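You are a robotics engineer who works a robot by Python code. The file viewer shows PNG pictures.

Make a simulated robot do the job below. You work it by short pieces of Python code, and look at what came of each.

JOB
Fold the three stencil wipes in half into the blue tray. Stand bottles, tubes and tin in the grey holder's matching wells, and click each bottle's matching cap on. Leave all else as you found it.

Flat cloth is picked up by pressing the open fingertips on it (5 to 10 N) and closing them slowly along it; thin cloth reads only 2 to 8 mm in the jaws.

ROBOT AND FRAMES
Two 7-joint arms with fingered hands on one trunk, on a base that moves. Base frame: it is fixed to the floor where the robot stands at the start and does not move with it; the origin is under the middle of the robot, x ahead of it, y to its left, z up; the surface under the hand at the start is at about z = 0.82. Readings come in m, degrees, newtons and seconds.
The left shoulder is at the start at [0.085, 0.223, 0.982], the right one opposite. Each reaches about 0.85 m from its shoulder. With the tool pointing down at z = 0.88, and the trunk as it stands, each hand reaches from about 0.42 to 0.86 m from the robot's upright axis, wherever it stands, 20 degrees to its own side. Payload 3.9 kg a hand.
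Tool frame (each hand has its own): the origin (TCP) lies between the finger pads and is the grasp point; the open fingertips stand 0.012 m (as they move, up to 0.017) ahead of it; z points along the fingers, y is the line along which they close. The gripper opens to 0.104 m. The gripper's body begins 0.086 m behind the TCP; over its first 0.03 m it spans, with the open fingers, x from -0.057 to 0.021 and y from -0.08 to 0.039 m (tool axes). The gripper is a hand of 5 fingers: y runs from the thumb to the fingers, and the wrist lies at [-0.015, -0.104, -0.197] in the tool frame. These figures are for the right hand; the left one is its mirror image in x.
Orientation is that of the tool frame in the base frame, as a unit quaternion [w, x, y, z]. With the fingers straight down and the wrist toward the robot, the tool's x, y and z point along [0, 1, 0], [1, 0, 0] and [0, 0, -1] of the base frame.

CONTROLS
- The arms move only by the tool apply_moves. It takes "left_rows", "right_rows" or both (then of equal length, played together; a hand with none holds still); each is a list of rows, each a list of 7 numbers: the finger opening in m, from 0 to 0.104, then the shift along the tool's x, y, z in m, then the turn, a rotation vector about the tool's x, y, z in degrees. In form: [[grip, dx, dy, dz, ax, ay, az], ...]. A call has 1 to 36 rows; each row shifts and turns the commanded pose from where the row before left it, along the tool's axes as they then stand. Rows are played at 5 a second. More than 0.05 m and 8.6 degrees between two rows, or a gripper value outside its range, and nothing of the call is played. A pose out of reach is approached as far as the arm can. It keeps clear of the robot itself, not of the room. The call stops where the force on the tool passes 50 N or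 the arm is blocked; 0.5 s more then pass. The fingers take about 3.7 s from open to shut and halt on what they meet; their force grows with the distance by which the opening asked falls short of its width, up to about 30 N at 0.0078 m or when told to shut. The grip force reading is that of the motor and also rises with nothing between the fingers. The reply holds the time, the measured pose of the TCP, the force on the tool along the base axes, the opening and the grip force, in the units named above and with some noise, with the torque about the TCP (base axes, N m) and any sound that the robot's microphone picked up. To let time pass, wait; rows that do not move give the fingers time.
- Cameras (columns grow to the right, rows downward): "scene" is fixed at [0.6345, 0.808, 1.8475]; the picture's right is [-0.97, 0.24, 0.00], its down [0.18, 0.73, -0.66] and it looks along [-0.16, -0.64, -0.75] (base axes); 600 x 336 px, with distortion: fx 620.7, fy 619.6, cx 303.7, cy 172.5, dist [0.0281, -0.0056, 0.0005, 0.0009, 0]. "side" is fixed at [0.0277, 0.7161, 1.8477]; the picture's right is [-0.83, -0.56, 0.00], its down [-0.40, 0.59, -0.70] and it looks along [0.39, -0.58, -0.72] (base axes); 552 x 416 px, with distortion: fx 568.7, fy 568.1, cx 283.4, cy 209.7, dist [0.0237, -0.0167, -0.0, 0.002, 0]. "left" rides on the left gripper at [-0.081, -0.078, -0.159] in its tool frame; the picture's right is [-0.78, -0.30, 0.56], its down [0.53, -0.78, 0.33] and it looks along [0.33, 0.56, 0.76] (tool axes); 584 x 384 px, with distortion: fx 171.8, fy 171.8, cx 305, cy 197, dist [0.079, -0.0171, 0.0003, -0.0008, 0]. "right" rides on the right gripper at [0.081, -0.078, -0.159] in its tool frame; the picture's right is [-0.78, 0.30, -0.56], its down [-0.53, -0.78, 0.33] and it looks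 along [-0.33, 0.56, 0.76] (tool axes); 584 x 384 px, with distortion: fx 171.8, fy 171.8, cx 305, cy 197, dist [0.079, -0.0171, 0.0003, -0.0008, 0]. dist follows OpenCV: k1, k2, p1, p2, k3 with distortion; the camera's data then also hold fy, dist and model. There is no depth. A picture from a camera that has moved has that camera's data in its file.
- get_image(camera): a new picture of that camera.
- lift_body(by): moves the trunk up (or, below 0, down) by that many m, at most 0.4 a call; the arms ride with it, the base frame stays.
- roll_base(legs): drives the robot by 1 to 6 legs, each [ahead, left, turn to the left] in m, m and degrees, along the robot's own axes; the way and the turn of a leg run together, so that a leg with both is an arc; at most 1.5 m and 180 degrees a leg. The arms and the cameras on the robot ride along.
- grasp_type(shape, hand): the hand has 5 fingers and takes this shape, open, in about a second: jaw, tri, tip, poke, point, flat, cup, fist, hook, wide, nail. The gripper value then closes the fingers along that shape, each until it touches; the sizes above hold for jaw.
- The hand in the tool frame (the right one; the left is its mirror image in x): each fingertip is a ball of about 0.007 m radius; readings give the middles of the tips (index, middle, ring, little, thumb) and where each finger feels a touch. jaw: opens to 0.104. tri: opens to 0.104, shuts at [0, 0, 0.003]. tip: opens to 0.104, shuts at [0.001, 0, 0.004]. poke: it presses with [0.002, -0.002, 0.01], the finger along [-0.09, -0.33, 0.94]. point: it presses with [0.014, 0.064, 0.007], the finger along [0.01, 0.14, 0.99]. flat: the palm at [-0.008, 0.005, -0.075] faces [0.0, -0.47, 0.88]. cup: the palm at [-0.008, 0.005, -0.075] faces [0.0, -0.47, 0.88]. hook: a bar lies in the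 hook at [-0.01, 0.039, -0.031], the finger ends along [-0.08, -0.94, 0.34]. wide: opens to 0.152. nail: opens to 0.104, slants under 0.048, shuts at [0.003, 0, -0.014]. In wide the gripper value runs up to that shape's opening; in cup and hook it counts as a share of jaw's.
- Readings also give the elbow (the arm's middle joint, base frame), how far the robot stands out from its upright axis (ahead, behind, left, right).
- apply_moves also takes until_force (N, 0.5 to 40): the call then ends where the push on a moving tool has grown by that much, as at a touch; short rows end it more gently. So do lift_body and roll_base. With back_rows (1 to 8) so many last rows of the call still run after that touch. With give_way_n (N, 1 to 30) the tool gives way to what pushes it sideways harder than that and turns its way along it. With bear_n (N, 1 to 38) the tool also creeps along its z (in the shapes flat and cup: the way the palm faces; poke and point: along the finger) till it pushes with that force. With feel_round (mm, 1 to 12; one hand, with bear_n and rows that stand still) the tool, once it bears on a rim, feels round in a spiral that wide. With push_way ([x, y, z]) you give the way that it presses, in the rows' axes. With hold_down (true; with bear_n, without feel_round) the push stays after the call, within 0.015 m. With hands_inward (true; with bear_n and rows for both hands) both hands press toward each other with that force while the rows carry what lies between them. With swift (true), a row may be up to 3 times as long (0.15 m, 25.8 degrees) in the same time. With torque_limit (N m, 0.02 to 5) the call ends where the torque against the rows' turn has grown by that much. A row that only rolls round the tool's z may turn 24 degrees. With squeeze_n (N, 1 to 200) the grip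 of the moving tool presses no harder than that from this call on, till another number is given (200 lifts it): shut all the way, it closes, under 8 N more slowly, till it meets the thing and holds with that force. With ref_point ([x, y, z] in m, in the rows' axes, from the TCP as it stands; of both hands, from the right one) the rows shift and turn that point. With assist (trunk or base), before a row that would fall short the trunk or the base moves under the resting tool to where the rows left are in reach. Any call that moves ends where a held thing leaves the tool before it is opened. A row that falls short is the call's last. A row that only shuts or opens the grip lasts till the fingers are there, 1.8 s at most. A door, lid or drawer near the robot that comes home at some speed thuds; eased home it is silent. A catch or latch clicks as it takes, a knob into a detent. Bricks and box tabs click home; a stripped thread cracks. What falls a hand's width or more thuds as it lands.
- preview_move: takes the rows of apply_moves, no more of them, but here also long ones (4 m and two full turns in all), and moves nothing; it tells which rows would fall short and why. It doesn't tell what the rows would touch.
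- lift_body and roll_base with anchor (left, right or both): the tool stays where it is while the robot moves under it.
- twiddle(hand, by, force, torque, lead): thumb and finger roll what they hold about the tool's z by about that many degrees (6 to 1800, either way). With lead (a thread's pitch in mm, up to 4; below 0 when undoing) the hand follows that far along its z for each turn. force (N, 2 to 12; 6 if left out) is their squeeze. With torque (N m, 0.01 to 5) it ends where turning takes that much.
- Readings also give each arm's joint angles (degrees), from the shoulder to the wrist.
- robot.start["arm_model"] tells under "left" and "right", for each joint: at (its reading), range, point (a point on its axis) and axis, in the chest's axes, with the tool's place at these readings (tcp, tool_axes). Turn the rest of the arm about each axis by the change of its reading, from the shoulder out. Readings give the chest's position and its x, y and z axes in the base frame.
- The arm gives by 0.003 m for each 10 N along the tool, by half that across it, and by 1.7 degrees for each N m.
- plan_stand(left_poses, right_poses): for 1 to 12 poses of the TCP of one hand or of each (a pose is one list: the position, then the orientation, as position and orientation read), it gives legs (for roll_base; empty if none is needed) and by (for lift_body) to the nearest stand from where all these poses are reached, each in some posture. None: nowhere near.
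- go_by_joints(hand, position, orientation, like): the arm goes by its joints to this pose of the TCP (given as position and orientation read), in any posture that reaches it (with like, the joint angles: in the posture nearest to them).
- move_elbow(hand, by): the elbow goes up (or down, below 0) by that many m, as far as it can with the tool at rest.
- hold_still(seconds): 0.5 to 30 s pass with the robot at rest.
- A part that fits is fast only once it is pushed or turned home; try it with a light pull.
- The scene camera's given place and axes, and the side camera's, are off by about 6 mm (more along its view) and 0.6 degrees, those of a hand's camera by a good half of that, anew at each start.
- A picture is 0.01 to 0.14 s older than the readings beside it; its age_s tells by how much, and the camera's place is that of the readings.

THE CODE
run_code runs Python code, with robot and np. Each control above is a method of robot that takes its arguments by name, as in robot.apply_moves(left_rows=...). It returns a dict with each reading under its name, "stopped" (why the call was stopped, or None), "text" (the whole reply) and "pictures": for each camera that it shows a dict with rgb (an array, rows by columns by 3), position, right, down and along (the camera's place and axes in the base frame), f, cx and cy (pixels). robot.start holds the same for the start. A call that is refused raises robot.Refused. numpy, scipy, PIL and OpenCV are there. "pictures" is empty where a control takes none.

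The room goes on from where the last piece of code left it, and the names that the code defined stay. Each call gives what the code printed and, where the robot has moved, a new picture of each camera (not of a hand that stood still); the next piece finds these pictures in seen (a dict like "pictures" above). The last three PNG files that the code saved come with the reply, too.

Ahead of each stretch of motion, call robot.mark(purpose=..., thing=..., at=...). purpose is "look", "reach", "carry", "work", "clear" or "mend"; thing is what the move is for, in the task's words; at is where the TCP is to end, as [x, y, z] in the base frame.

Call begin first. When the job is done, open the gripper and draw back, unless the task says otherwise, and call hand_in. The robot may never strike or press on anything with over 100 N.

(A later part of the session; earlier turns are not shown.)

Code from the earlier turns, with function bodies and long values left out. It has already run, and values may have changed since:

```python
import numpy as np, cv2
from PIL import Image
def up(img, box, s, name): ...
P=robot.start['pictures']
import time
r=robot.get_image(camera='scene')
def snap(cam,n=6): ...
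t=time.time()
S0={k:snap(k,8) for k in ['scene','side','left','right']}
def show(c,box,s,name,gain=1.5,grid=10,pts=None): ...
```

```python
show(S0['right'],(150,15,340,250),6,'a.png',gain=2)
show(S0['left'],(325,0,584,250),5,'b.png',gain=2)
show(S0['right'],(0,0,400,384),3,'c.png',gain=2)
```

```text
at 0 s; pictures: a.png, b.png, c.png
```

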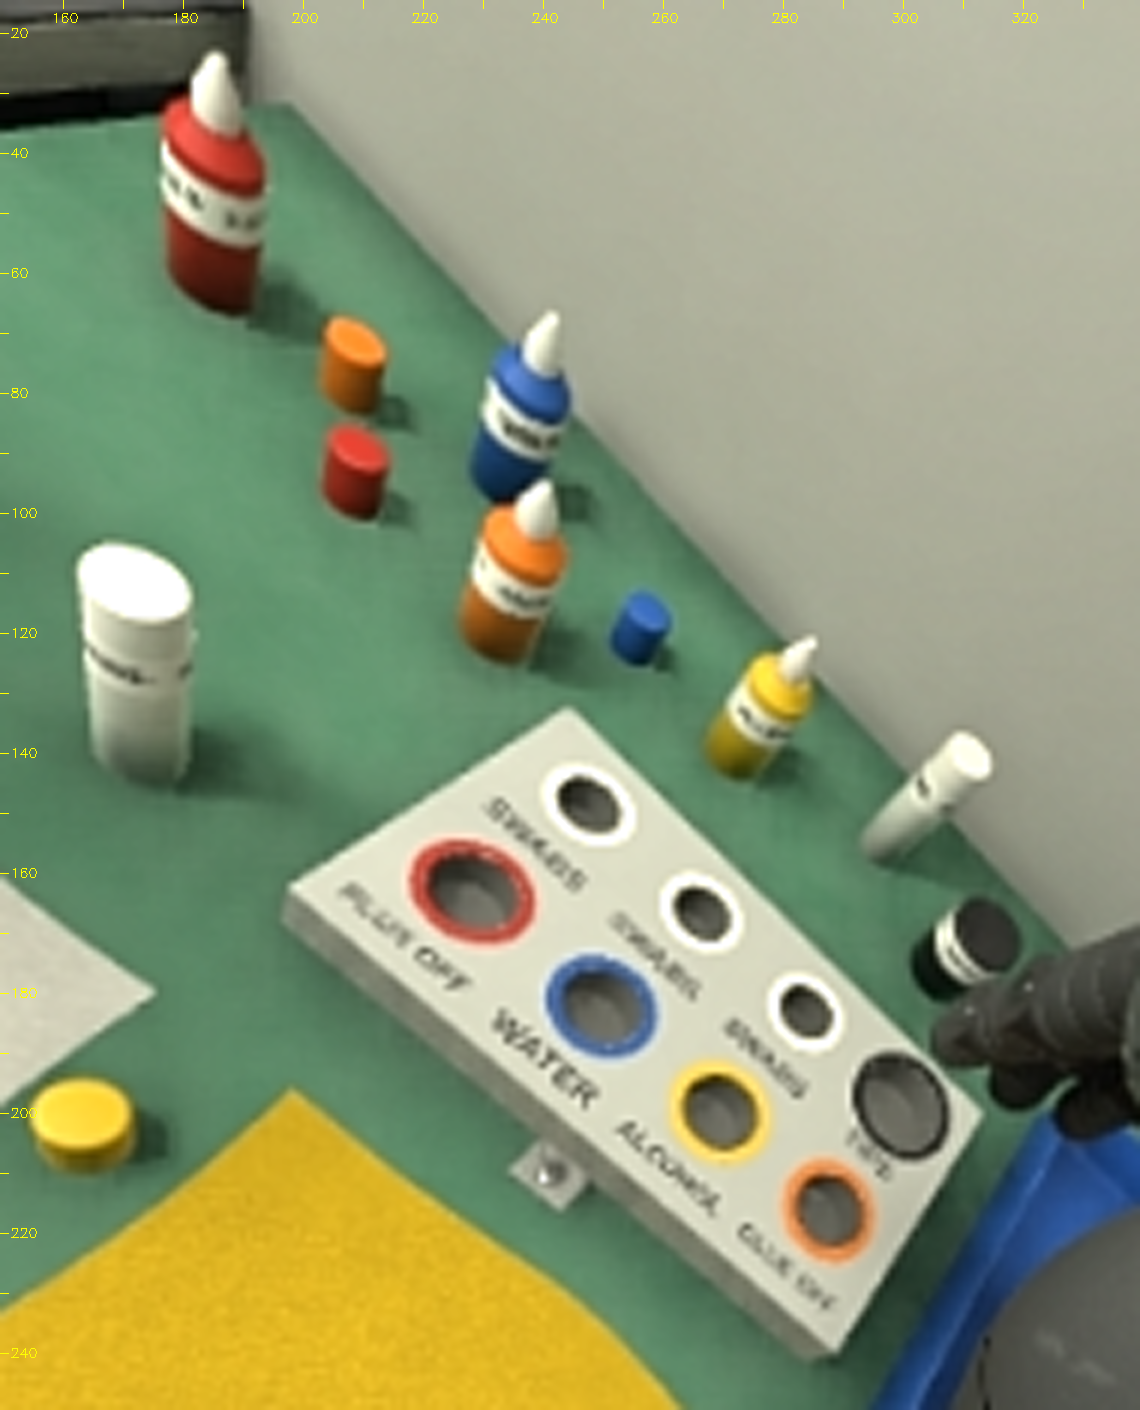

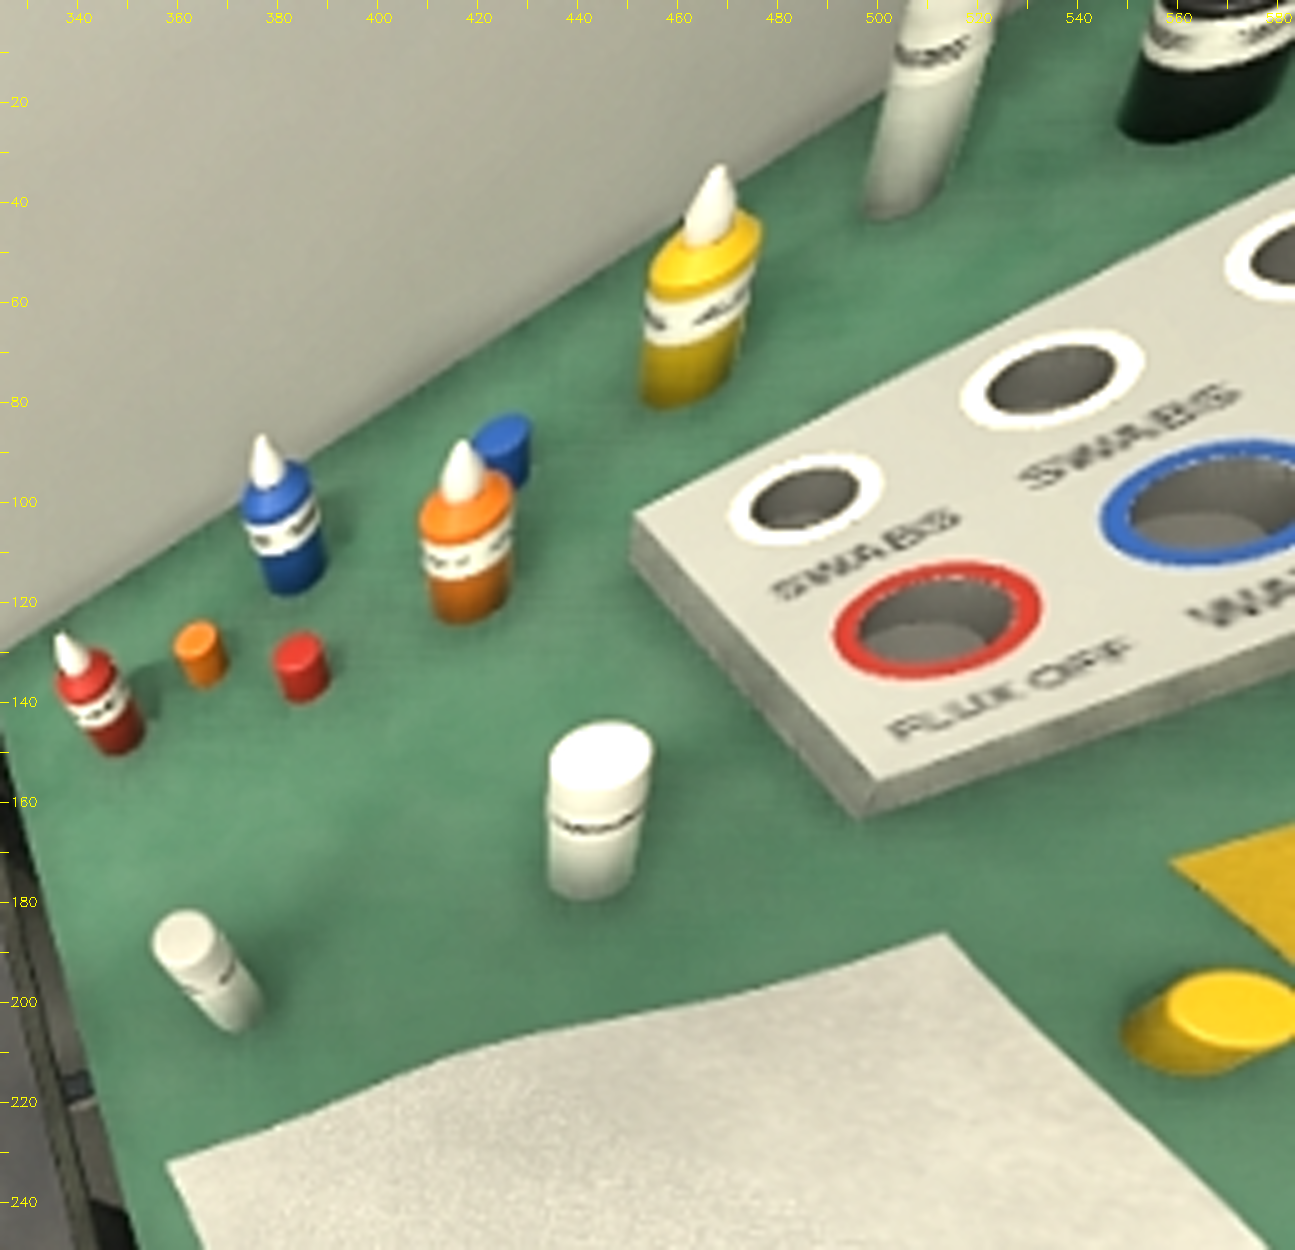

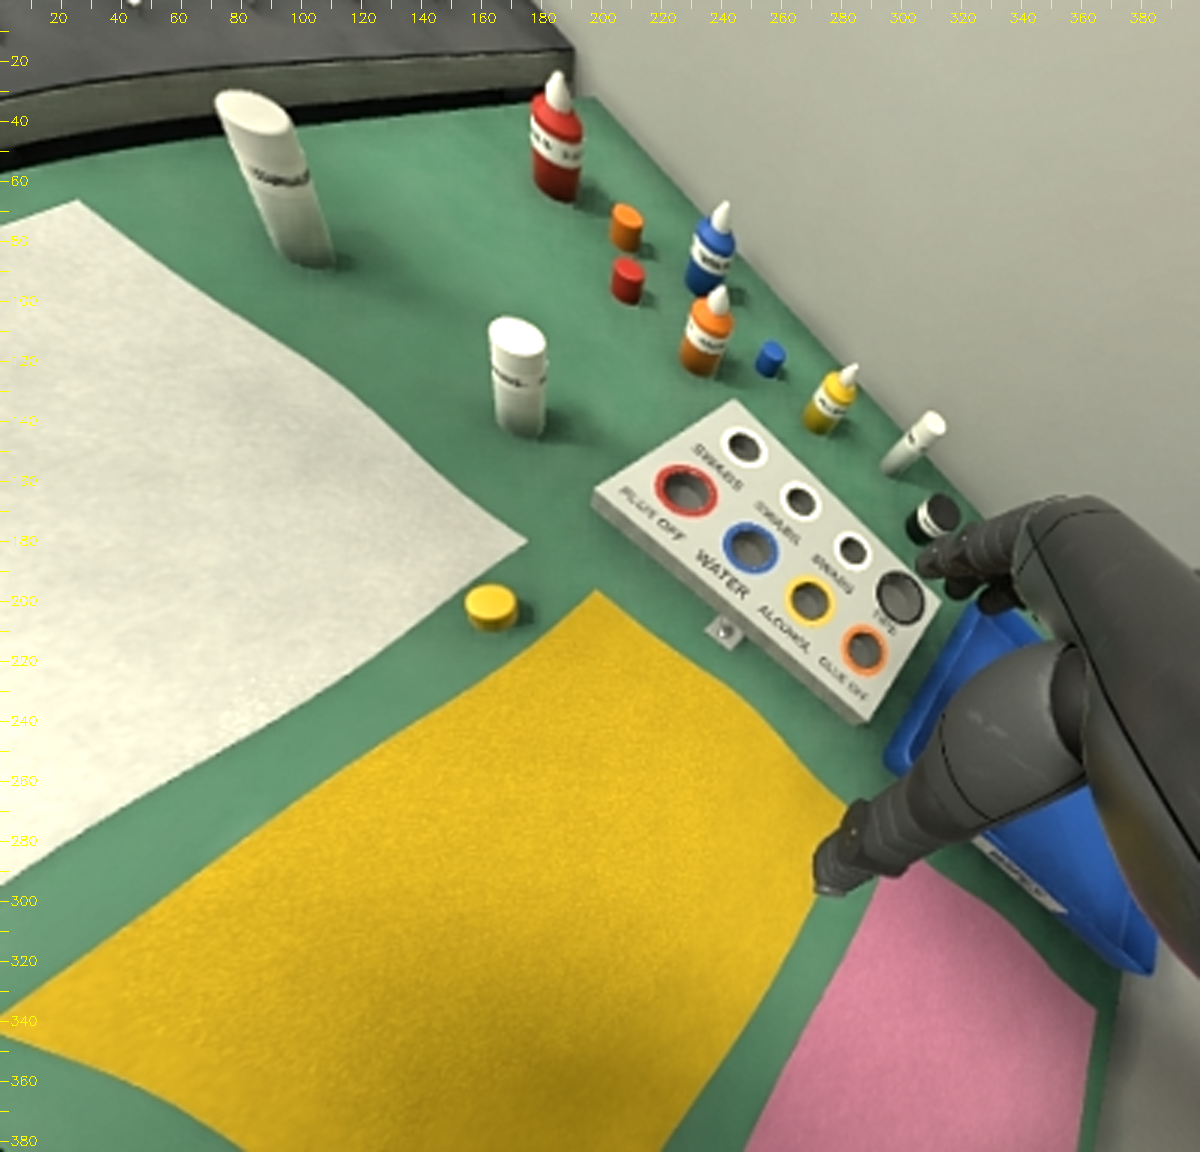

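```python
from scipy.spatial.transform import Rotation as Rot
from scipy.optimize import least_squares
np.set_printoptions(precision=4,suppress=True,linewidth=160)
def cv(d,x0,y0,s): return {k:(x0+v[0]/s-0.5,y0+v[1]/s-0.5) for k,v in d.items()}
obs={}
obs['scene']=cv(dict(wK=(558,127),w3=(551,241),w2=(544,362),w1=(535,491),wO=(730,120),wY=(728,235),wB=(725,356),wR=(723,484),
 hFR=(484,66),hNR=(847,55),hNL=(853,557),hFL=(444,573),nY=(216,361),nO=(345,582),nB=(111,722),nR=(205,1013),
 cB=(219,622),cR=(357,869),cO=(221,972),cY=(1109,503),T3=(157,193),T2=(801,611),T1=(817,964),tin=(281,137),
 yFL=(973,500),yFR=(978,23),whFR=(984,604),whFL=(1024,1253)),120,110,6)
obs['scene'].update(cv(dict(whNR=(975,781),whNL=(1071,1207),pFL=(482,370),pNL=(893,360),pNR=(842,115),yNR=(911,412)),160,10,4))
obs['side']=cv(dict(wK=(869,362),w3=(803,407),wO=(943,411),wY=(878,459),wB=(810,508),hFR=(874,316),hNR=(1033,421),
 nY=(567,341),nO=(499,461),nB=(354,447),nR=(244,580),cO=(322,592),cY=(888,700),T3=(633,261),T1=(459,759),tin=(741,284),
 yFL=(857,659),yFR=(1138,456),yNL=(1187,934),whFR=(802,706),whFL=(468,976),whNR=(1150,975),pFL=(1170,423),pFR=(1394,249)),90,90,4)
obs['right']=cv(dict(w1=(588,803),w2=(701,912),w3=(805,1011),wK=(900,1105),wR=(472,891),wB=(601,1005),wY=(720,1111),wO=(829,1210),
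 hFL=(568,707),hNL=(288,888),hNR=(836,1350),hFR=(983,1111),nR=(217,53),nB=(552,312),nO=(545,480),nY=(812,637),
 cO=(355,341),cR=(357,447),cB=(646,611),cY=(82,1112),T2=(134,582),T3=(968,756),tin=(988,931),whFR=(157,992),yFL=(292,1088)),150,15,6)
obs['right'].update(cv(dict(T1=(253,112),whFL=(78,200),pFR=(1096,1010)),0,0,3))
obs['left']=cv(dict(w1=(806,498),w2=(1052,379),wR=(938,619),hFL=(634,514),hNL=(877,779),nR=(61,633),nB=(262,435),nO=(464,440),nY=(721,166),
 cO=(197,640),cR=(298,653),cB=(503,436),cY=(1234,1008),T2=(601,755),T1=(184,938),whFR=(945,933),whFL=(166,1163),yFL=(1168,862)),325,0,5)
def camR(c):
    M=np.stack([c['right'],c['down'],c['along']],1)
    U,_,Vt=np.linalg.svd(M); return U@Vt
def adj(c,d):
    R=camR(c); R2=R@Rot.from_rotvec(d[3:6]).as_matrix()
    c=dict(c); c['position']=np.array(c['position'])+R@d[:3]; c['right'],c['down'],c['along']=R2[:,0],R2[:,1],R2[:,2]
    return c
def proj(c,X):
    X=np.asarray(X,float); sh=X.shape
    p=(X.reshape(-1,3)-c['position'])@np.stack([c['right'],c['down'],c['along']],1)
    x=p[:,0]/p[:,2];y=p[:,1]/p[:,2];r2=x*x+y*y
    k1,k2,p1,p2,k3=c['dist']
    f=1+k1*r2+k2*r2*r2+k3*r2**3
    xd=x*f+2*p1*x*y+p2*(r2+2*x*x); yd=y*f+p1*(r2+2*y*y)+2*p2*x*y
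    return np.stack([c['f']*xd+c['cx'],c['fy']*yd+c['cy']],1).reshape(sh[:-1]+(2,))
def ray(c,uv):
    uv=np.asarray(uv,float).reshape(-1,2)
    xd=(uv[:,0]-c['cx'])/c['f'];yd=(uv[:,1]-c['cy'])/c['fy']
    k1,k2,p1,p2,k3=c['dist'];x=xd.copy();y=yd.copy()
    for i in range(40):
        r2=x*x+y*y;f=1+k1*r2+k2*r2*r2
        x=(xd-2*p1*x*y-p2*(r2+2*x*x))/f;y=(yd-p1*(r2+2*y*y)-2*p2*x*y)/f
    d=x[:,None]*c['right']+y[:,None]*c['down']+c['along']
    return d/np.linalg.norm(d,axis=1,keepdims=True)
def onz(c,uv,z):
    d=ray(c,uv);t=(z-c['position'][2])/d[:,2]
    o=c['position']+t[:,None]*d
    return o[0] if len(o)==1 else o
names=sorted({k for o in obs.values() for k in o})
cams=['scene','side','right','left']
def grp(n):
    if n.startswith(('wh','y','p')): return 'cloth'
    if n[0] in 'wh': return 'holder'
    if n[0]=='T': return 'tube'
    if n[0]=='c': return 'cap'
    return n
G=sorted({grp(n) for n in names})
def unpack(p):
    D={c:p[6*i:6*i+6] for i,c in enumerate(cams)}
    Z=dict(zip(G,p[24:24+len(G)])); xy=p[24+len(G):].reshape(-1,2)
    return D,Z,{n:np.r_[xy[i],Z[grp(n)]] for i,n in enumerate(names)}
def res(p):
    D,Z,X=unpack(p);r=[]
    for c in cams:
        cc=adj(S0[c],D[c]);ks=list(obs[c])
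        r+=list(((proj(cc,[X[k] for k in ks])-np.array([obs[c][k] for k in ks]))/0.35).ravel())
        s=1 if c in('scene','side') else 0.55
        r+=list(D[c][:3]/(np.array([.004,.004,.008])*s))+list(D[c][3:]/(np.radians(0.4)*s))
    r.append((Z['cloth']-0.822)/0.004)
    return np.array(r)
p0=np.r_[np.zeros(24),[0.85]*len(G),np.concatenate([next(onz(S0[c],obs[c][n],0.85)[:2] for c in cams if n in obs[c]) for n in names])]
sol=least_squares(res,p0,loss='soft_l1',x_scale=0.01)
D,Z,X=unpack(sol.x)
print(np.sqrt(np.mean(sol.fun**2)))
for c in cams: print(c,D[c][:3],np.degrees(D[c][3:]))
print(Z)
for n in names: print(n,X[n],{c:np.round(proj(adj(S0[c],D[c]),X[n])-obs[c][n],1).tolist() for c in cams if n in obs[c]})
```

```text
0.43093483293305673
scene [-0.0006  0.0017 -0.0001] [-0.3362  0.4814  0.0457]
side [-0.0003  0.0014  0.0035] [-0.1188 -0.137  -0.0622]
right [ 0.0008 -0.0004  0.0005] [-0.1086 -0.0439 -0.1248]
left [-0.      0.0005 -0.0064] [ 0.3651  0.1011 -0.2141]
{'cap': np.float64(0.8459262010381206), 'cloth': np.float64(0.8212537659520124), 'holder': np.float64(0.8476807693265961), 'nB': np.float64(0.9064350392899743), 'nO': np.float64(0.9065542638027482), 'nR': np.float64(0.9060065058082255), 'nY': np.float64(0.9061952870635283), 'tin': np.float64(0.8656613187410064), 'tube': np.float64(0.9044986172009659)}
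T1 [0.5656 0.2148 0.9045] {'scene': [0.0, 0.3], 'side': [0.1, -0.4], 'right': [-0.0, 0.0], 'left': [-0.0, 0.0]}
T2 [0.5443 0.0841 0.9045] {'scene': [0.1, -0.0], 'right': [0.2, -0.0], 'left': [-0.0, 0.2]}
T3 [ 0.7267 -0.1521  0.9045] {'scene': [0.1, 0.1], 'side': [0.0, -0.0], 'right': [0.2, -0.1]}
cB [ 0.7292 -0.0041  0.8459] {'scene': [0.2, -0.0], 'right': [0.0, -0.0], 'left': [-0.1, -0.2]}
cO [0.7422 0.1349 0.8459] {'scene': [-0.1, 0.2], 'side': [0.3, -0.0], 'right': [-0.2, 0.1], 'left': [-0.1, -0.2]}
cR [0.6964 0.1068 0.8459] {'scene': [0.0, 0.1], 'right': [-0.1, 0.1], 'left': [-0.0, -0.2]}
cY [0.4258 0.0182 0.8459] {'scene': [0.1, -0.1], 'side': [0.0, 0.0], 'right': [0.0, -0.1], 'left': [-0.0, 0.0]}
hFL [ 0.6535 -0.0046  0.8477] {'scene': [-0.0, 0.3], 'right': [-0.2, -0.3], 'left': [0.3, -0.3]}
hFR [ 0.6051 -0.2486  0.8477] {'scene': [0.1, -0.0], 'side': [-0.2, -0.2], 'right': [-0.1, 0.1]}
hNL [0.5176 0.0218 0.8477] {'scene': [-0.2, 0.0], 'right': [-0.1, -0.6], 'left': [0.3, 0.1]}
hNR [ 0.469  -0.2213  0.8477] {'scene': [-0.0, -0.1], 'side': [0.1, -0.2], 'right': [-0.3, -0.1]}
nB [0.7598 0.0758 0.9064] {'scene': [-0.0, -0.1], 'side': [0.0, 0.2], 'right': [0.0, 0.1], 'left': [-0.2, -0.1]}
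nO [0.6832 0.0375 0.9066] {'scene': [0.1, -0.5], 'side': [-0.2, 0.1], 'right': [0.2, 0.0], 'left': [-0.1, 0.3]}
nR [0.7415 0.1877 0.906 ] {'scene': [-0.1, -0.1], 'side': [-0.0, -0.0], 'right': [0.0, -0.1], 'left': [0.1, 0.2]}
nY [ 0.7142 -0.0671  0.9062] {'scene': [0.0, -0.2], 'side': [-0.1, -0.0], 'right': [-0.2, 0.2], 'left': [-0.1, -0.0]}
pFL [ 0.407  -0.2935  0.8213] {'scene': [0.0, 0.2], 'side': [0.0, -0.2]}
pFR [ 0.3585 -0.5342  0.8213] {'side': [-0.1, -0.0], 'right': [0.0, 0.1]}
pNL [ 0.161  -0.242   0.8213] {'scene': [-0.0, -0.0]}
pNR [ 0.1138 -0.4836  0.8213] {'scene': [-0.0, -0.0]}
tin [ 0.6838 -0.2096  0.8657] {'scene': [0.1, 0.1], 'side': [-0.1, -0.3], 'right': [-0.0, 0.1]}
w1 [ 0.618  -0.0335  0.8477] {'scene': [0.1, 0.1], 'right': [0.1, 0.3], 'left': [-0.1, 0.0]}
w2 [ 0.6062 -0.0919  0.8477] {'scene': [-0.1, 0.1], 'right': [-0.0, -0.0], 'left': [0.1, 0.0]}
w3 [ 0.5948 -0.1505  0.8477] {'scene': [-0.1, 0.1], 'side': [0.2, 0.1], 'right': [0.0, -0.0]}
wB [ 0.5427 -0.0792  0.8477] {'scene': [0.1, 0.0], 'side': [0.0, 0.1], 'right': [0.1, -0.1]}
wK [ 0.5827 -0.2087  0.8477] {'scene': [0.1, 0.0], 'side': [0.1, 0.1], 'right': [0.2, -0.2]}
wO [ 0.5194 -0.1967  0.8477] {'scene': [-0.1, 0.0], 'side': [0.3, 0.1], 'right': [0.1, -0.2]}
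wR [ 0.5541 -0.0213  0.8477] {'scene': [0.1, -0.2], 'right': [0.4, 0.1], 'left': [-0.1, 0.2]}
wY [ 0.531  -0.1379  0.8477] {'scene': [-0.0, -0.0], 'side': [0.1, 0.0], 'right': [-0.0, -0.1]}
whFL [0.5189 0.2773 0.8213] {'scene': [-0.1, 0.0], 'side': [-0.0, 0.0], 'right': [-0.1, 0.1], 'left': [0.1, -0.2]}
whFR [0.4744 0.0323 0.8213] {'scene': [-0.1, -0.1], 'side': [-0.1, -0.1], 'right': [-0.1, 0.2], 'left': [-0.0, 0.1]}
whNL [0.2717 0.3243 0.8213] {'scene': [-0.0, -0.0]}
whNR [0.2272 0.0792 0.8213] {'scene': [-0.1, -0.1], 'side': [0.0, 0.2]}
yFL [ 0.4674 -0.0141  0.8213] {'scene': [0.0, -0.0], 'side': [-0.3, 0.1], 'right': [-0.1, 0.0], 'left': [0.1, -0.1]}
yFR [ 0.4099 -0.2542  0.8213] {'scene': [0.0, -0.2], 'side': [-0.1, 0.1]}
yNL [0.2229 0.0458 0.8213] {'side': [-0.0, -0.0]}
yNR [ 0.1657 -0.1955  0.8213] {'scene': [-0.0, -0.0]}
at 0 s; pictures: none, as the robot has not moved
```

```python
C0={c:adj(S0[c],D[c]) for c in cams}
th=np.arctan2(*( (X['hNL']-X['hNR']+X['hFL']-X['hFR'])[[1,0]]))-np.pi/2
print(np.degrees(th))
U=np.array([np.cos(th),np.sin(th),0]);V=np.array([-np.sin(th),np.cos(th),0]);Zu=np.array([0,0,1.])
TB=np.stack([U,V,Zu],1)
def tf(p): return np.asarray(p)@TB
def bf(p): return np.asarray(p)@TB.T
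for n in names: print(n,tf(X[n]))
def tri(l):
    A=np.zeros((3,3));b=np.zeros(3)
    for c,uv in l:
        d=ray(c,uv)[0];M=np.eye(3)-np.outer(d,d);A+=M;b+=M@c['position']
    return np.linalg.solve(A,b)
sc=lambda x,y:(160+x/4-.5,10+y/4-.5); sd=lambda x,y:(90+x/4-.5,90+y/4-.5)
for nm,a,b in [('trayFL',(84,385),(862,243)),('trayNL',(418,374),(1079,381)),('trayNR',(410,68),(1363,174)),('trayFR',(115,76),(1145,58))]:
    p=tri([(C0['scene'],sc(*a)),(C0['side'],sd(*b))]);print(nm,p,tf(p))
for nm,c,uv in [('tabFR','side',sd(1039,33)),('tabFL','side',sd(66,637)),('tabNR','scene',sc(868,91)),('tabNL','scene',sc(1116,1262))]:
    p=onz(C0[c],uv,0.82);print(nm,p,tf(p))
# top-down rectified view
def ortho(c,z,ur,vr,res=0.001,gain=1.6):
    us=np.arange(ur[1],ur[0],-res);vs=np.arange(vr[1],vr[0],-res)
    UU,VV=np.meshgrid(us,vs,indexing='ij')
    Pn=UU[...,None]*U+VV[...,None]*V+z*Zu
    uv=proj(c,Pn).astype(np.float32)
    img=c['f32'] if 'f32' in c else c['rgb'].astype(np.float32)
    o=cv2.remap(img,uv[...,0],uv[...,1],cv2.INTER_CUBIC)
    o=np.clip(o*gain,0,255).astype(np.uint8)
    step=0.05 if res>=0.0006 else 0.02
    for u in np.arange(np.ceil(ur[0]/step)*step,ur[1],step):
        y=int(round((ur[1]-u)/res));cv2.line(o,(0,y),(10,y),(255,255,0),1);cv2.putText(o,'%.2f'%u,(12,y+4),0,0.4,(255,255,0),1)
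    for v in np.arange(np.ceil(vr[0]/step)*step,vr[1],step):
        x=int(round((vr[1]-v)/res));cv2.line(o,(x,0),(x,10),(255,255,0),1);cv2.putText(o,'%.2f'%v,(x-16,22),0,0.4,(255,255,0),1)
    return o
Image.fromarray(ortho(C0['scene'],0.821,(0.1,0.9),(-0.6,0.5),0.0008)).save('a.png')
Image.fromarray(np.vstack([ortho(C0[c],0.8477,(0.49,0.66),(-0.14,0.14),0.00025) for c in('scene','right')])).save('b.png')
```

```text
-11.262662363813247
T1 [0.5127 0.3211 0.9045]
T2 [0.5174 0.1888 0.9045]
T3 [ 0.7424 -0.0072  0.9045]
cB [0.7159 0.1384 0.8459]
cO [0.7016 0.2772 0.8459]
cR [0.6621 0.2407 0.8459]
cY [0.4141 0.101  0.8459]
hFL [0.6418 0.1232 0.8477]
hFR [ 0.642  -0.1256  0.8477]
hNL [0.5034 0.1225 0.8477]
hNR [ 0.5032 -0.1255  0.8477]
nB [0.7304 0.2228 0.9064]
nO [0.6627 0.1702 0.9066]
nR [0.6906 0.3289 0.906 ]
nY [0.7136 0.0736 0.9062]
pFL [ 0.4565 -0.2084  0.8213]
pFR [ 0.4559 -0.4539  0.8213]
pNL [ 0.2052 -0.2059  0.8213]
pNR [ 0.2061 -0.452   0.8213]
tin [ 0.7115 -0.072   0.8657]
w1 [0.6126 0.0879 0.8477]
w2 [0.6125 0.0283 0.8477]
w3 [ 0.6127 -0.0314  0.8477]
wB [0.5478 0.0283 0.8477]
wK [ 0.6123 -0.0909  0.8477]
wO [ 0.5478 -0.0915  0.8477]
wR [0.5476 0.0873 0.8477]
wY [ 0.5477 -0.0316  0.8477]
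whFL [0.4548 0.3733 0.8213]
whFR [0.459  0.1243 0.8213]
whNL [0.2031 0.3712 0.8213]
whNR [0.2074 0.122  0.8213]
yFL [0.4612 0.0775 0.8213]
yFR [ 0.4516 -0.1693  0.8213]
yNL [0.2097 0.0885 0.8213]
yNR [ 0.2007 -0.1594  0.8213]
trayFL [ 0.6429 -0.2937  0.8611] [ 0.6879 -0.1624  0.8611]
trayNL [ 0.4541 -0.2495  0.8676] [ 0.4941 -0.156   0.8676]
trayNR [ 0.3961 -0.5506  0.8605] [ 0.496  -0.4626  0.8605]
trayFR [ 0.5865 -0.5922  0.8578] [ 0.6909 -0.4663  0.8578]
tabFR [ 0.691  -0.6249  0.82  ] [ 0.7997 -0.4779  0.82  ]
tabFL [0.8624 0.231  0.82  ] [0.8007 0.395  0.82  ]
tabNR [ 0.0875 -0.5065  0.82  ] [ 0.1847 -0.4796  0.82  ]
tabNL [0.262  0.3544 0.82  ] [0.1877 0.3988 0.82  ]
at 0 s; pictures: a.png, b.png
```

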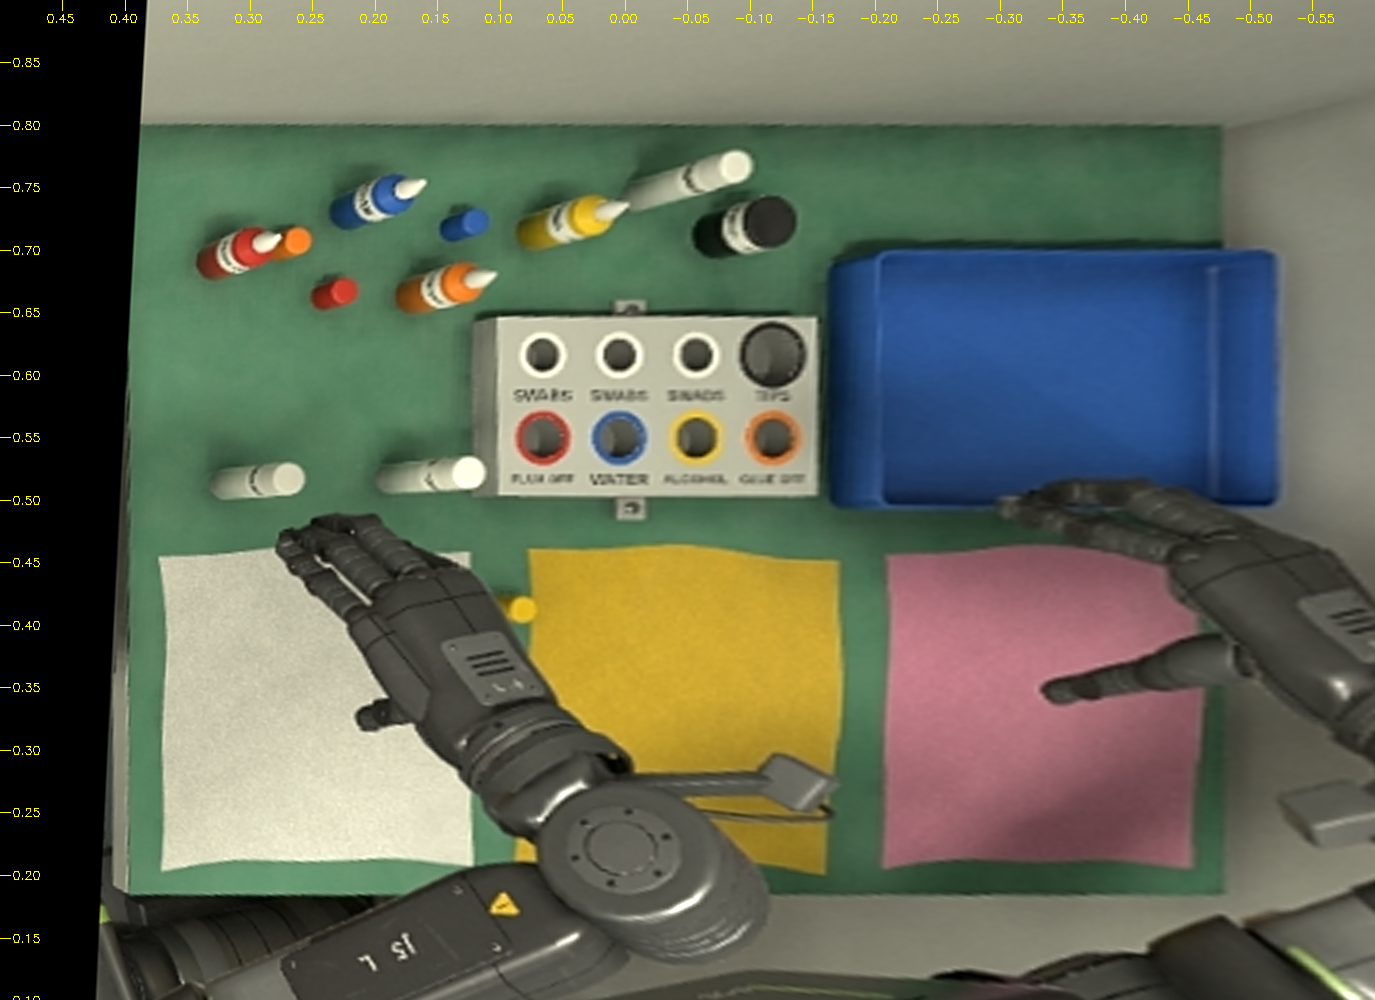

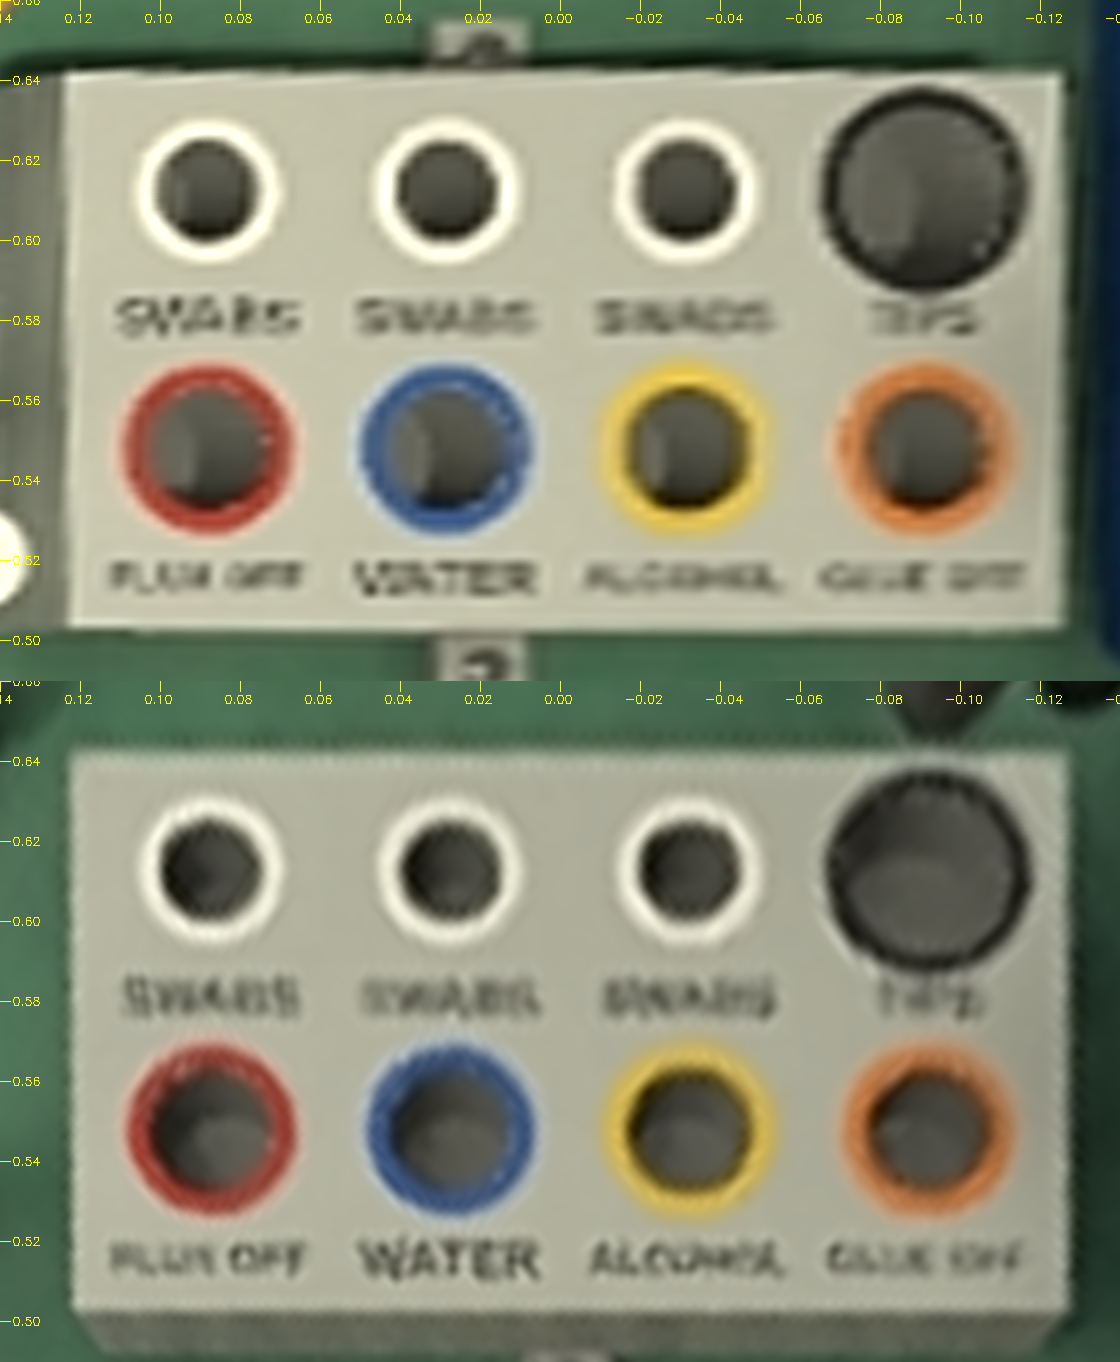

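```python
show(S0['side'],(280,0,552,220),5,'a.png',gain=2.2)
show(S0['scene'],(60,0,600,336),2.5,'b.png',gain=2.2)
show(S0['right'],(280,100,584,384),4,'c.png',gain=2.5)
```

```text
at 0 s; pictures: a.png, b.png, c.png
```

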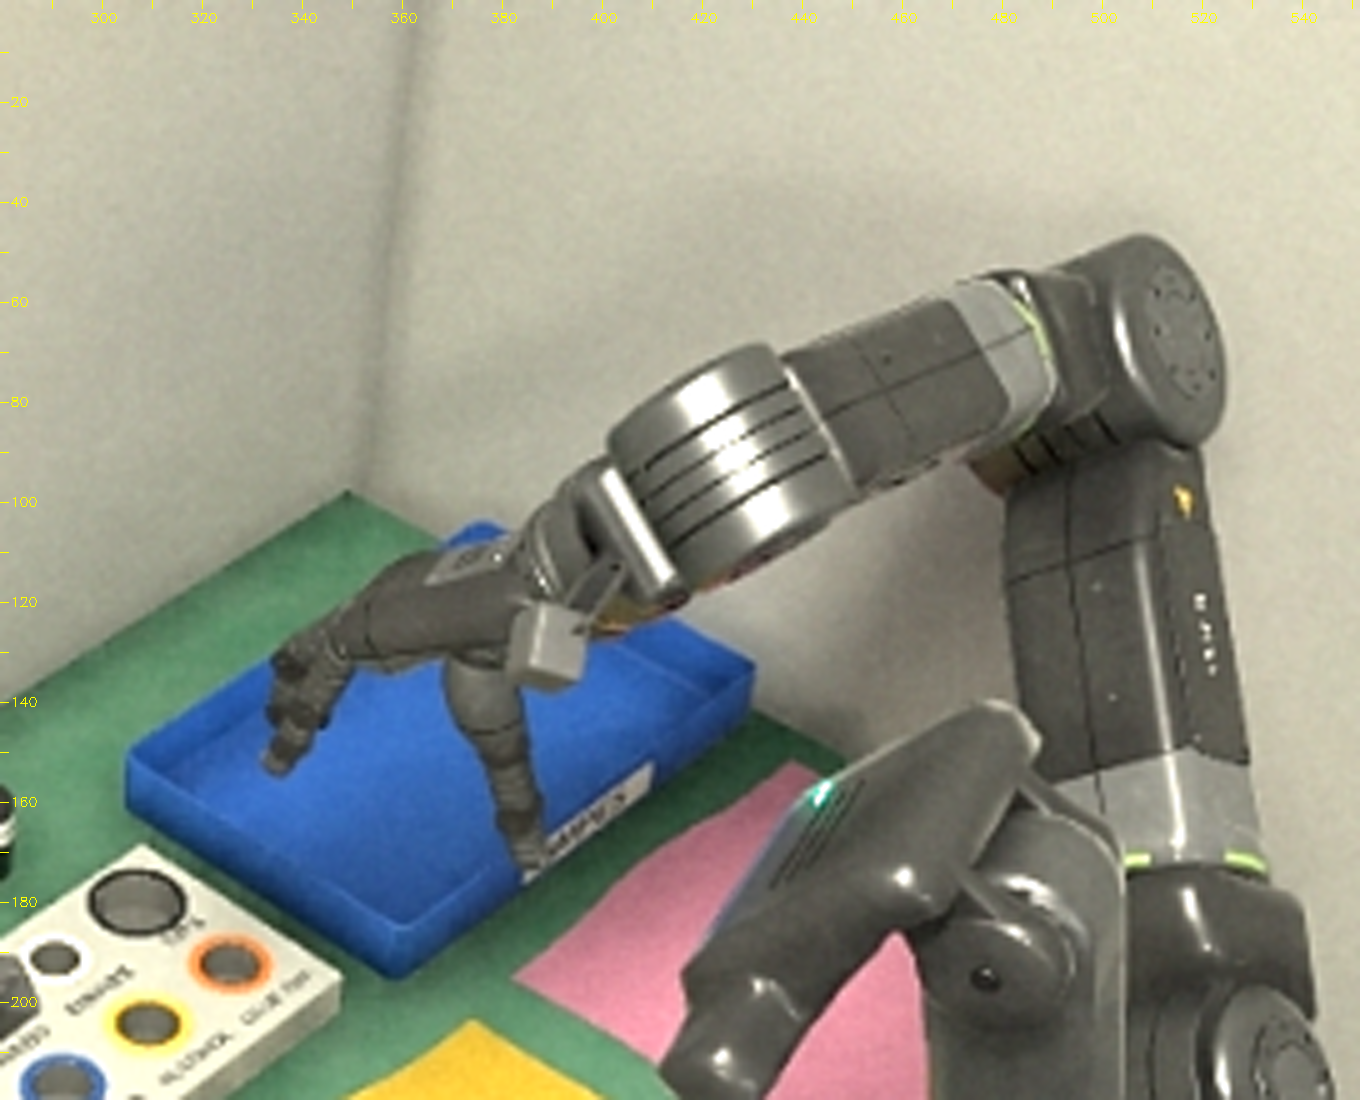

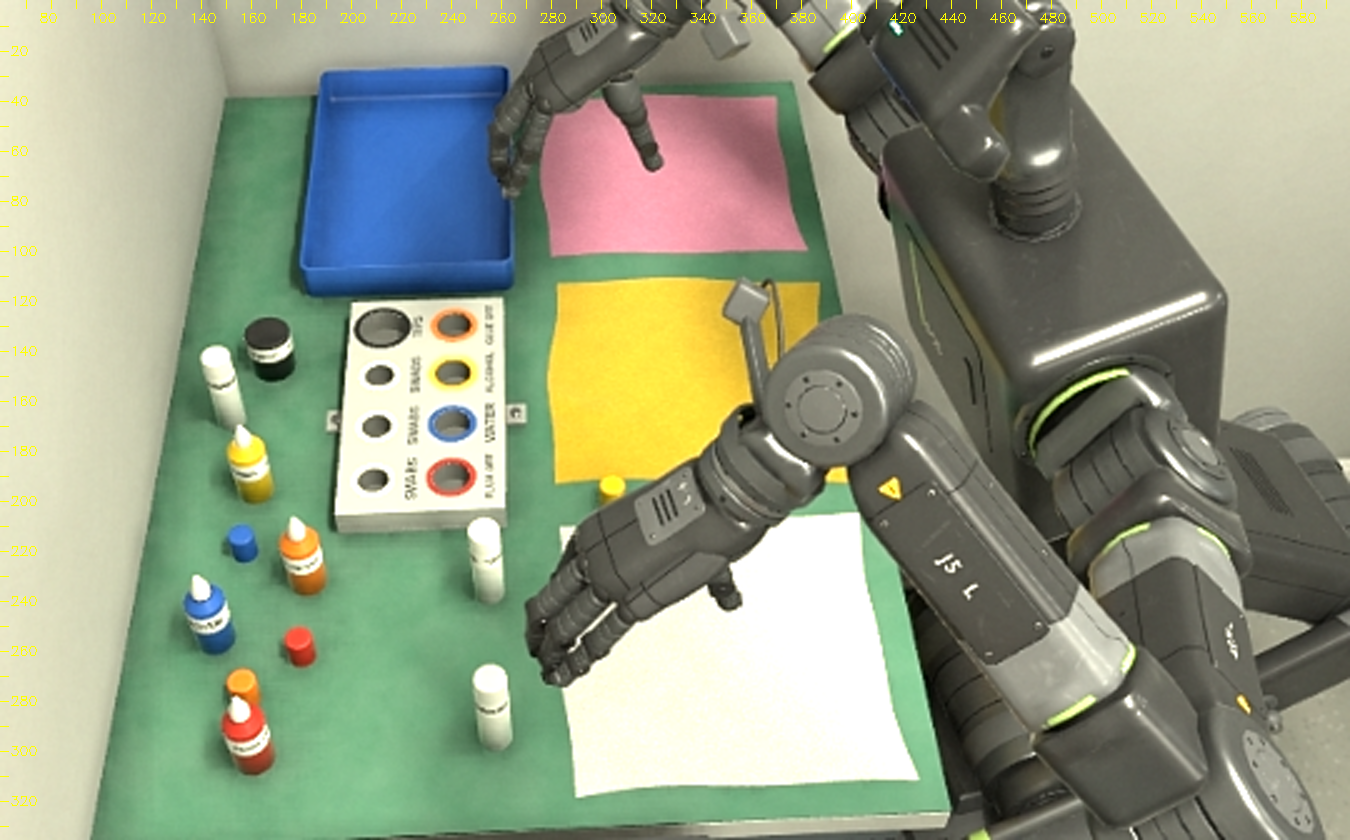

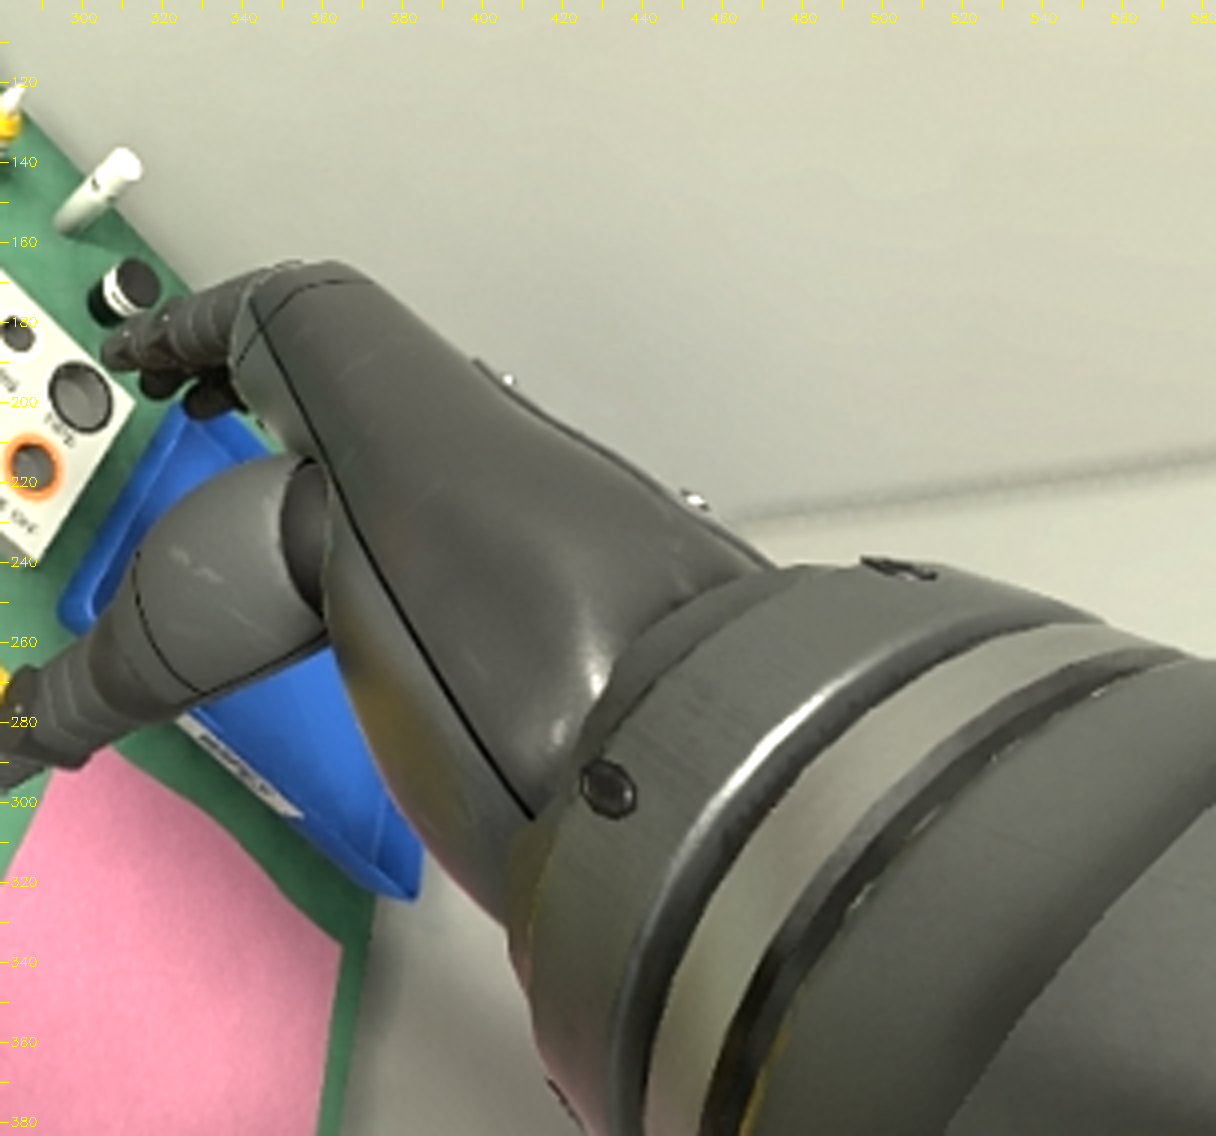

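```python
def vline(l):
    A=np.zeros((2,2));b=np.zeros(2)
    for c,uv in l:
        d=ray(c,uv)[0][:2];d/=np.linalg.norm(d);M=np.eye(2)-np.outer(d,d);A+=M;b+=M@c['position'][:2]
    return np.linalg.solve(A,b)
w=vline([(C0['side'],(280+413/5,20/5)),(C0['side'],(280+375/5,420/5)),(C0['right'],(280+1200/4,100+458/4)),(C0['right'],(280+760/4,100+520/4)),(C0['scene'],(60+200/2.5,5/2.5)),(C0['scene'],(60+225/2.5,85/2.5))])
print('wall corner',tf(np.r_[w,0]))
print('wall foot',tf(onz(C0['scene'],(60+1335/2.5,458/2.5),0.1)),tf(onz(C0['scene'],(60+1335/2.5,458/2.5),0.0)))
for k in ['right_elbow','left_elbow','chest position','right_position','left_position']: print(k,tf(robot.start[k]))
AM=robot.start['arm_model']
def fk(h,q):
    m=AM[h];R=np.eye(3);t=np.zeros(3);pts=[];axs=[]
    for i in range(7):
        p=np.array(m['point'][i]);a=np.array(m['axis'][i]);a=a/np.linalg.norm(a)
        pts.append(R@p+t);axs.append(R@a)
        Ri=Rot.from_rotvec(a*np.radians(q[i]-m['at'][i])).as_matrix()
        t=t+R@(p-Ri@p);R=R@Ri
    return R@np.array(m['tcp'])+t,R@np.array(m['tool_axes']).T,np.array(pts),np.array(axs)
st=robot.start
Rc=np.array(st['chest axes']).T;pc=np.array(st['chest position'])
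for h in('left','right'):
    p,R,pts,ax=fk(h,st[h+'_joint angles']);print(pc+Rc@p,st[h+'_position']);print(Rc@R);print(pts@Rc.T+pc); print(np.linalg.norm(np.diff(pts,axis=0),axis=1))
    print('in tool',(pts-p)@R)
print(fk('right',[0]*7))
```

```text
wall corner [ 0.8075 -0.5083  0.    ]
wall foot [-0.6885 -0.5042  0.1   ] [-0.7546 -0.5856  0.    ]
right_elbow [ 0.3337 -0.3853  1.159 ]
left_elbow [0.1193 0.5377 1.083 ]
chest position [0.0474 0.01   0.992 ]
right_position [ 0.4327 -0.0598  1.05  ]
left_position [0.4147 0.3713 1.0479]
[0.4774 0.2831 1.0497] [0.4792, 0.2832, 1.0479]
[[-0.0046  0.9999  0.    ]
 [ 1.      0.0046 -0.001 ]
 [-0.001   0.     -0.9999]]
[[0.0852 0.1536 0.9822]
 [0.0852 0.2231 0.9821]
 [0.1226 0.31   1.0086]
 [0.2223 0.5037 1.083 ]
 [0.2782 0.4471 1.1418]
 [0.3729 0.2979 1.2468]
 [0.4061 0.298  1.2029]]
[0.0695 0.0982 0.2302 0.0989 0.2056 0.055 ]
in tool [[-0.1277 -0.3928  0.0676]
 [-0.0582 -0.3924  0.0676]
 [ 0.0286 -0.3547  0.041 ]
 [ 0.2217 -0.2541 -0.0336]
 [ 0.1648 -0.1985 -0.0923]
 [ 0.0151 -0.1044 -0.1972]
 [ 0.015  -0.0713 -0.1533]]
[ 0.4107 -0.1437  1.0512] [0.4127, -0.1432, 1.05]
[[-0.0014  1.      0.0022]
 [ 1.      0.0014 -0.0018]
 [-0.0019  0.0022 -1.    ]]
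[[ 0.0852 -0.1535  0.9822]
 [ 0.0852 -0.223   0.9822]
 [ 0.1328 -0.2932  1.0318]
 [ 0.2525 -0.4431  1.159 ]
 [ 0.2782 -0.3557  1.1974]
 [ 0.3059 -0.1585  1.2483]
 [ 0.3391 -0.1585  1.2044]]
[0.0695 0.0983 0.2301 0.0988 0.2056 0.0551]
in tool [[-0.0092 -0.3257  0.0684]
 [-0.0787 -0.3258  0.0685]
 [-0.1491 -0.2782  0.0191]
 [-0.2993 -0.1584 -0.1076]
 [-0.2121 -0.1325 -0.146 ]
 [-0.015  -0.1044 -0.1973]
 [-0.015  -0.0713 -0.1533]]
(array([ 0.0044, -0.2082, -0.8503]), array([[-0.    ,  0.7997, -0.6004],
       [ 1.    ,  0.0002,  0.0003],
       [ 0.0005, -0.6004, -0.7997]]), array([[ 0.0381, -0.1541,  0.0002],
       [ 0.0381, -0.2236,  0.0001],
       [ 0.0383, -0.2236, -0.0981],
       [ 0.0587, -0.2234, -0.3274],
       [ 0.0389, -0.2234, -0.4242],
       [ 0.0394, -0.2233, -0.6298],
       [ 0.0394, -0.2233, -0.6849]]), array([[ 0.0001, -1.    , -0.0005],
       [-1.    , -0.    , -0.0018],
       [ 0.0018,  0.0005, -1.    ],
       [ 0.0001, -1.    , -0.0005],
       [ 0.0018,  0.0005, -1.    ],
       [-0.    , -1.    , -0.0005],
       [ 0.0018,  0.0004, -1.    ]]))
at 0 s; pictures: none, as the robot has not moved
```

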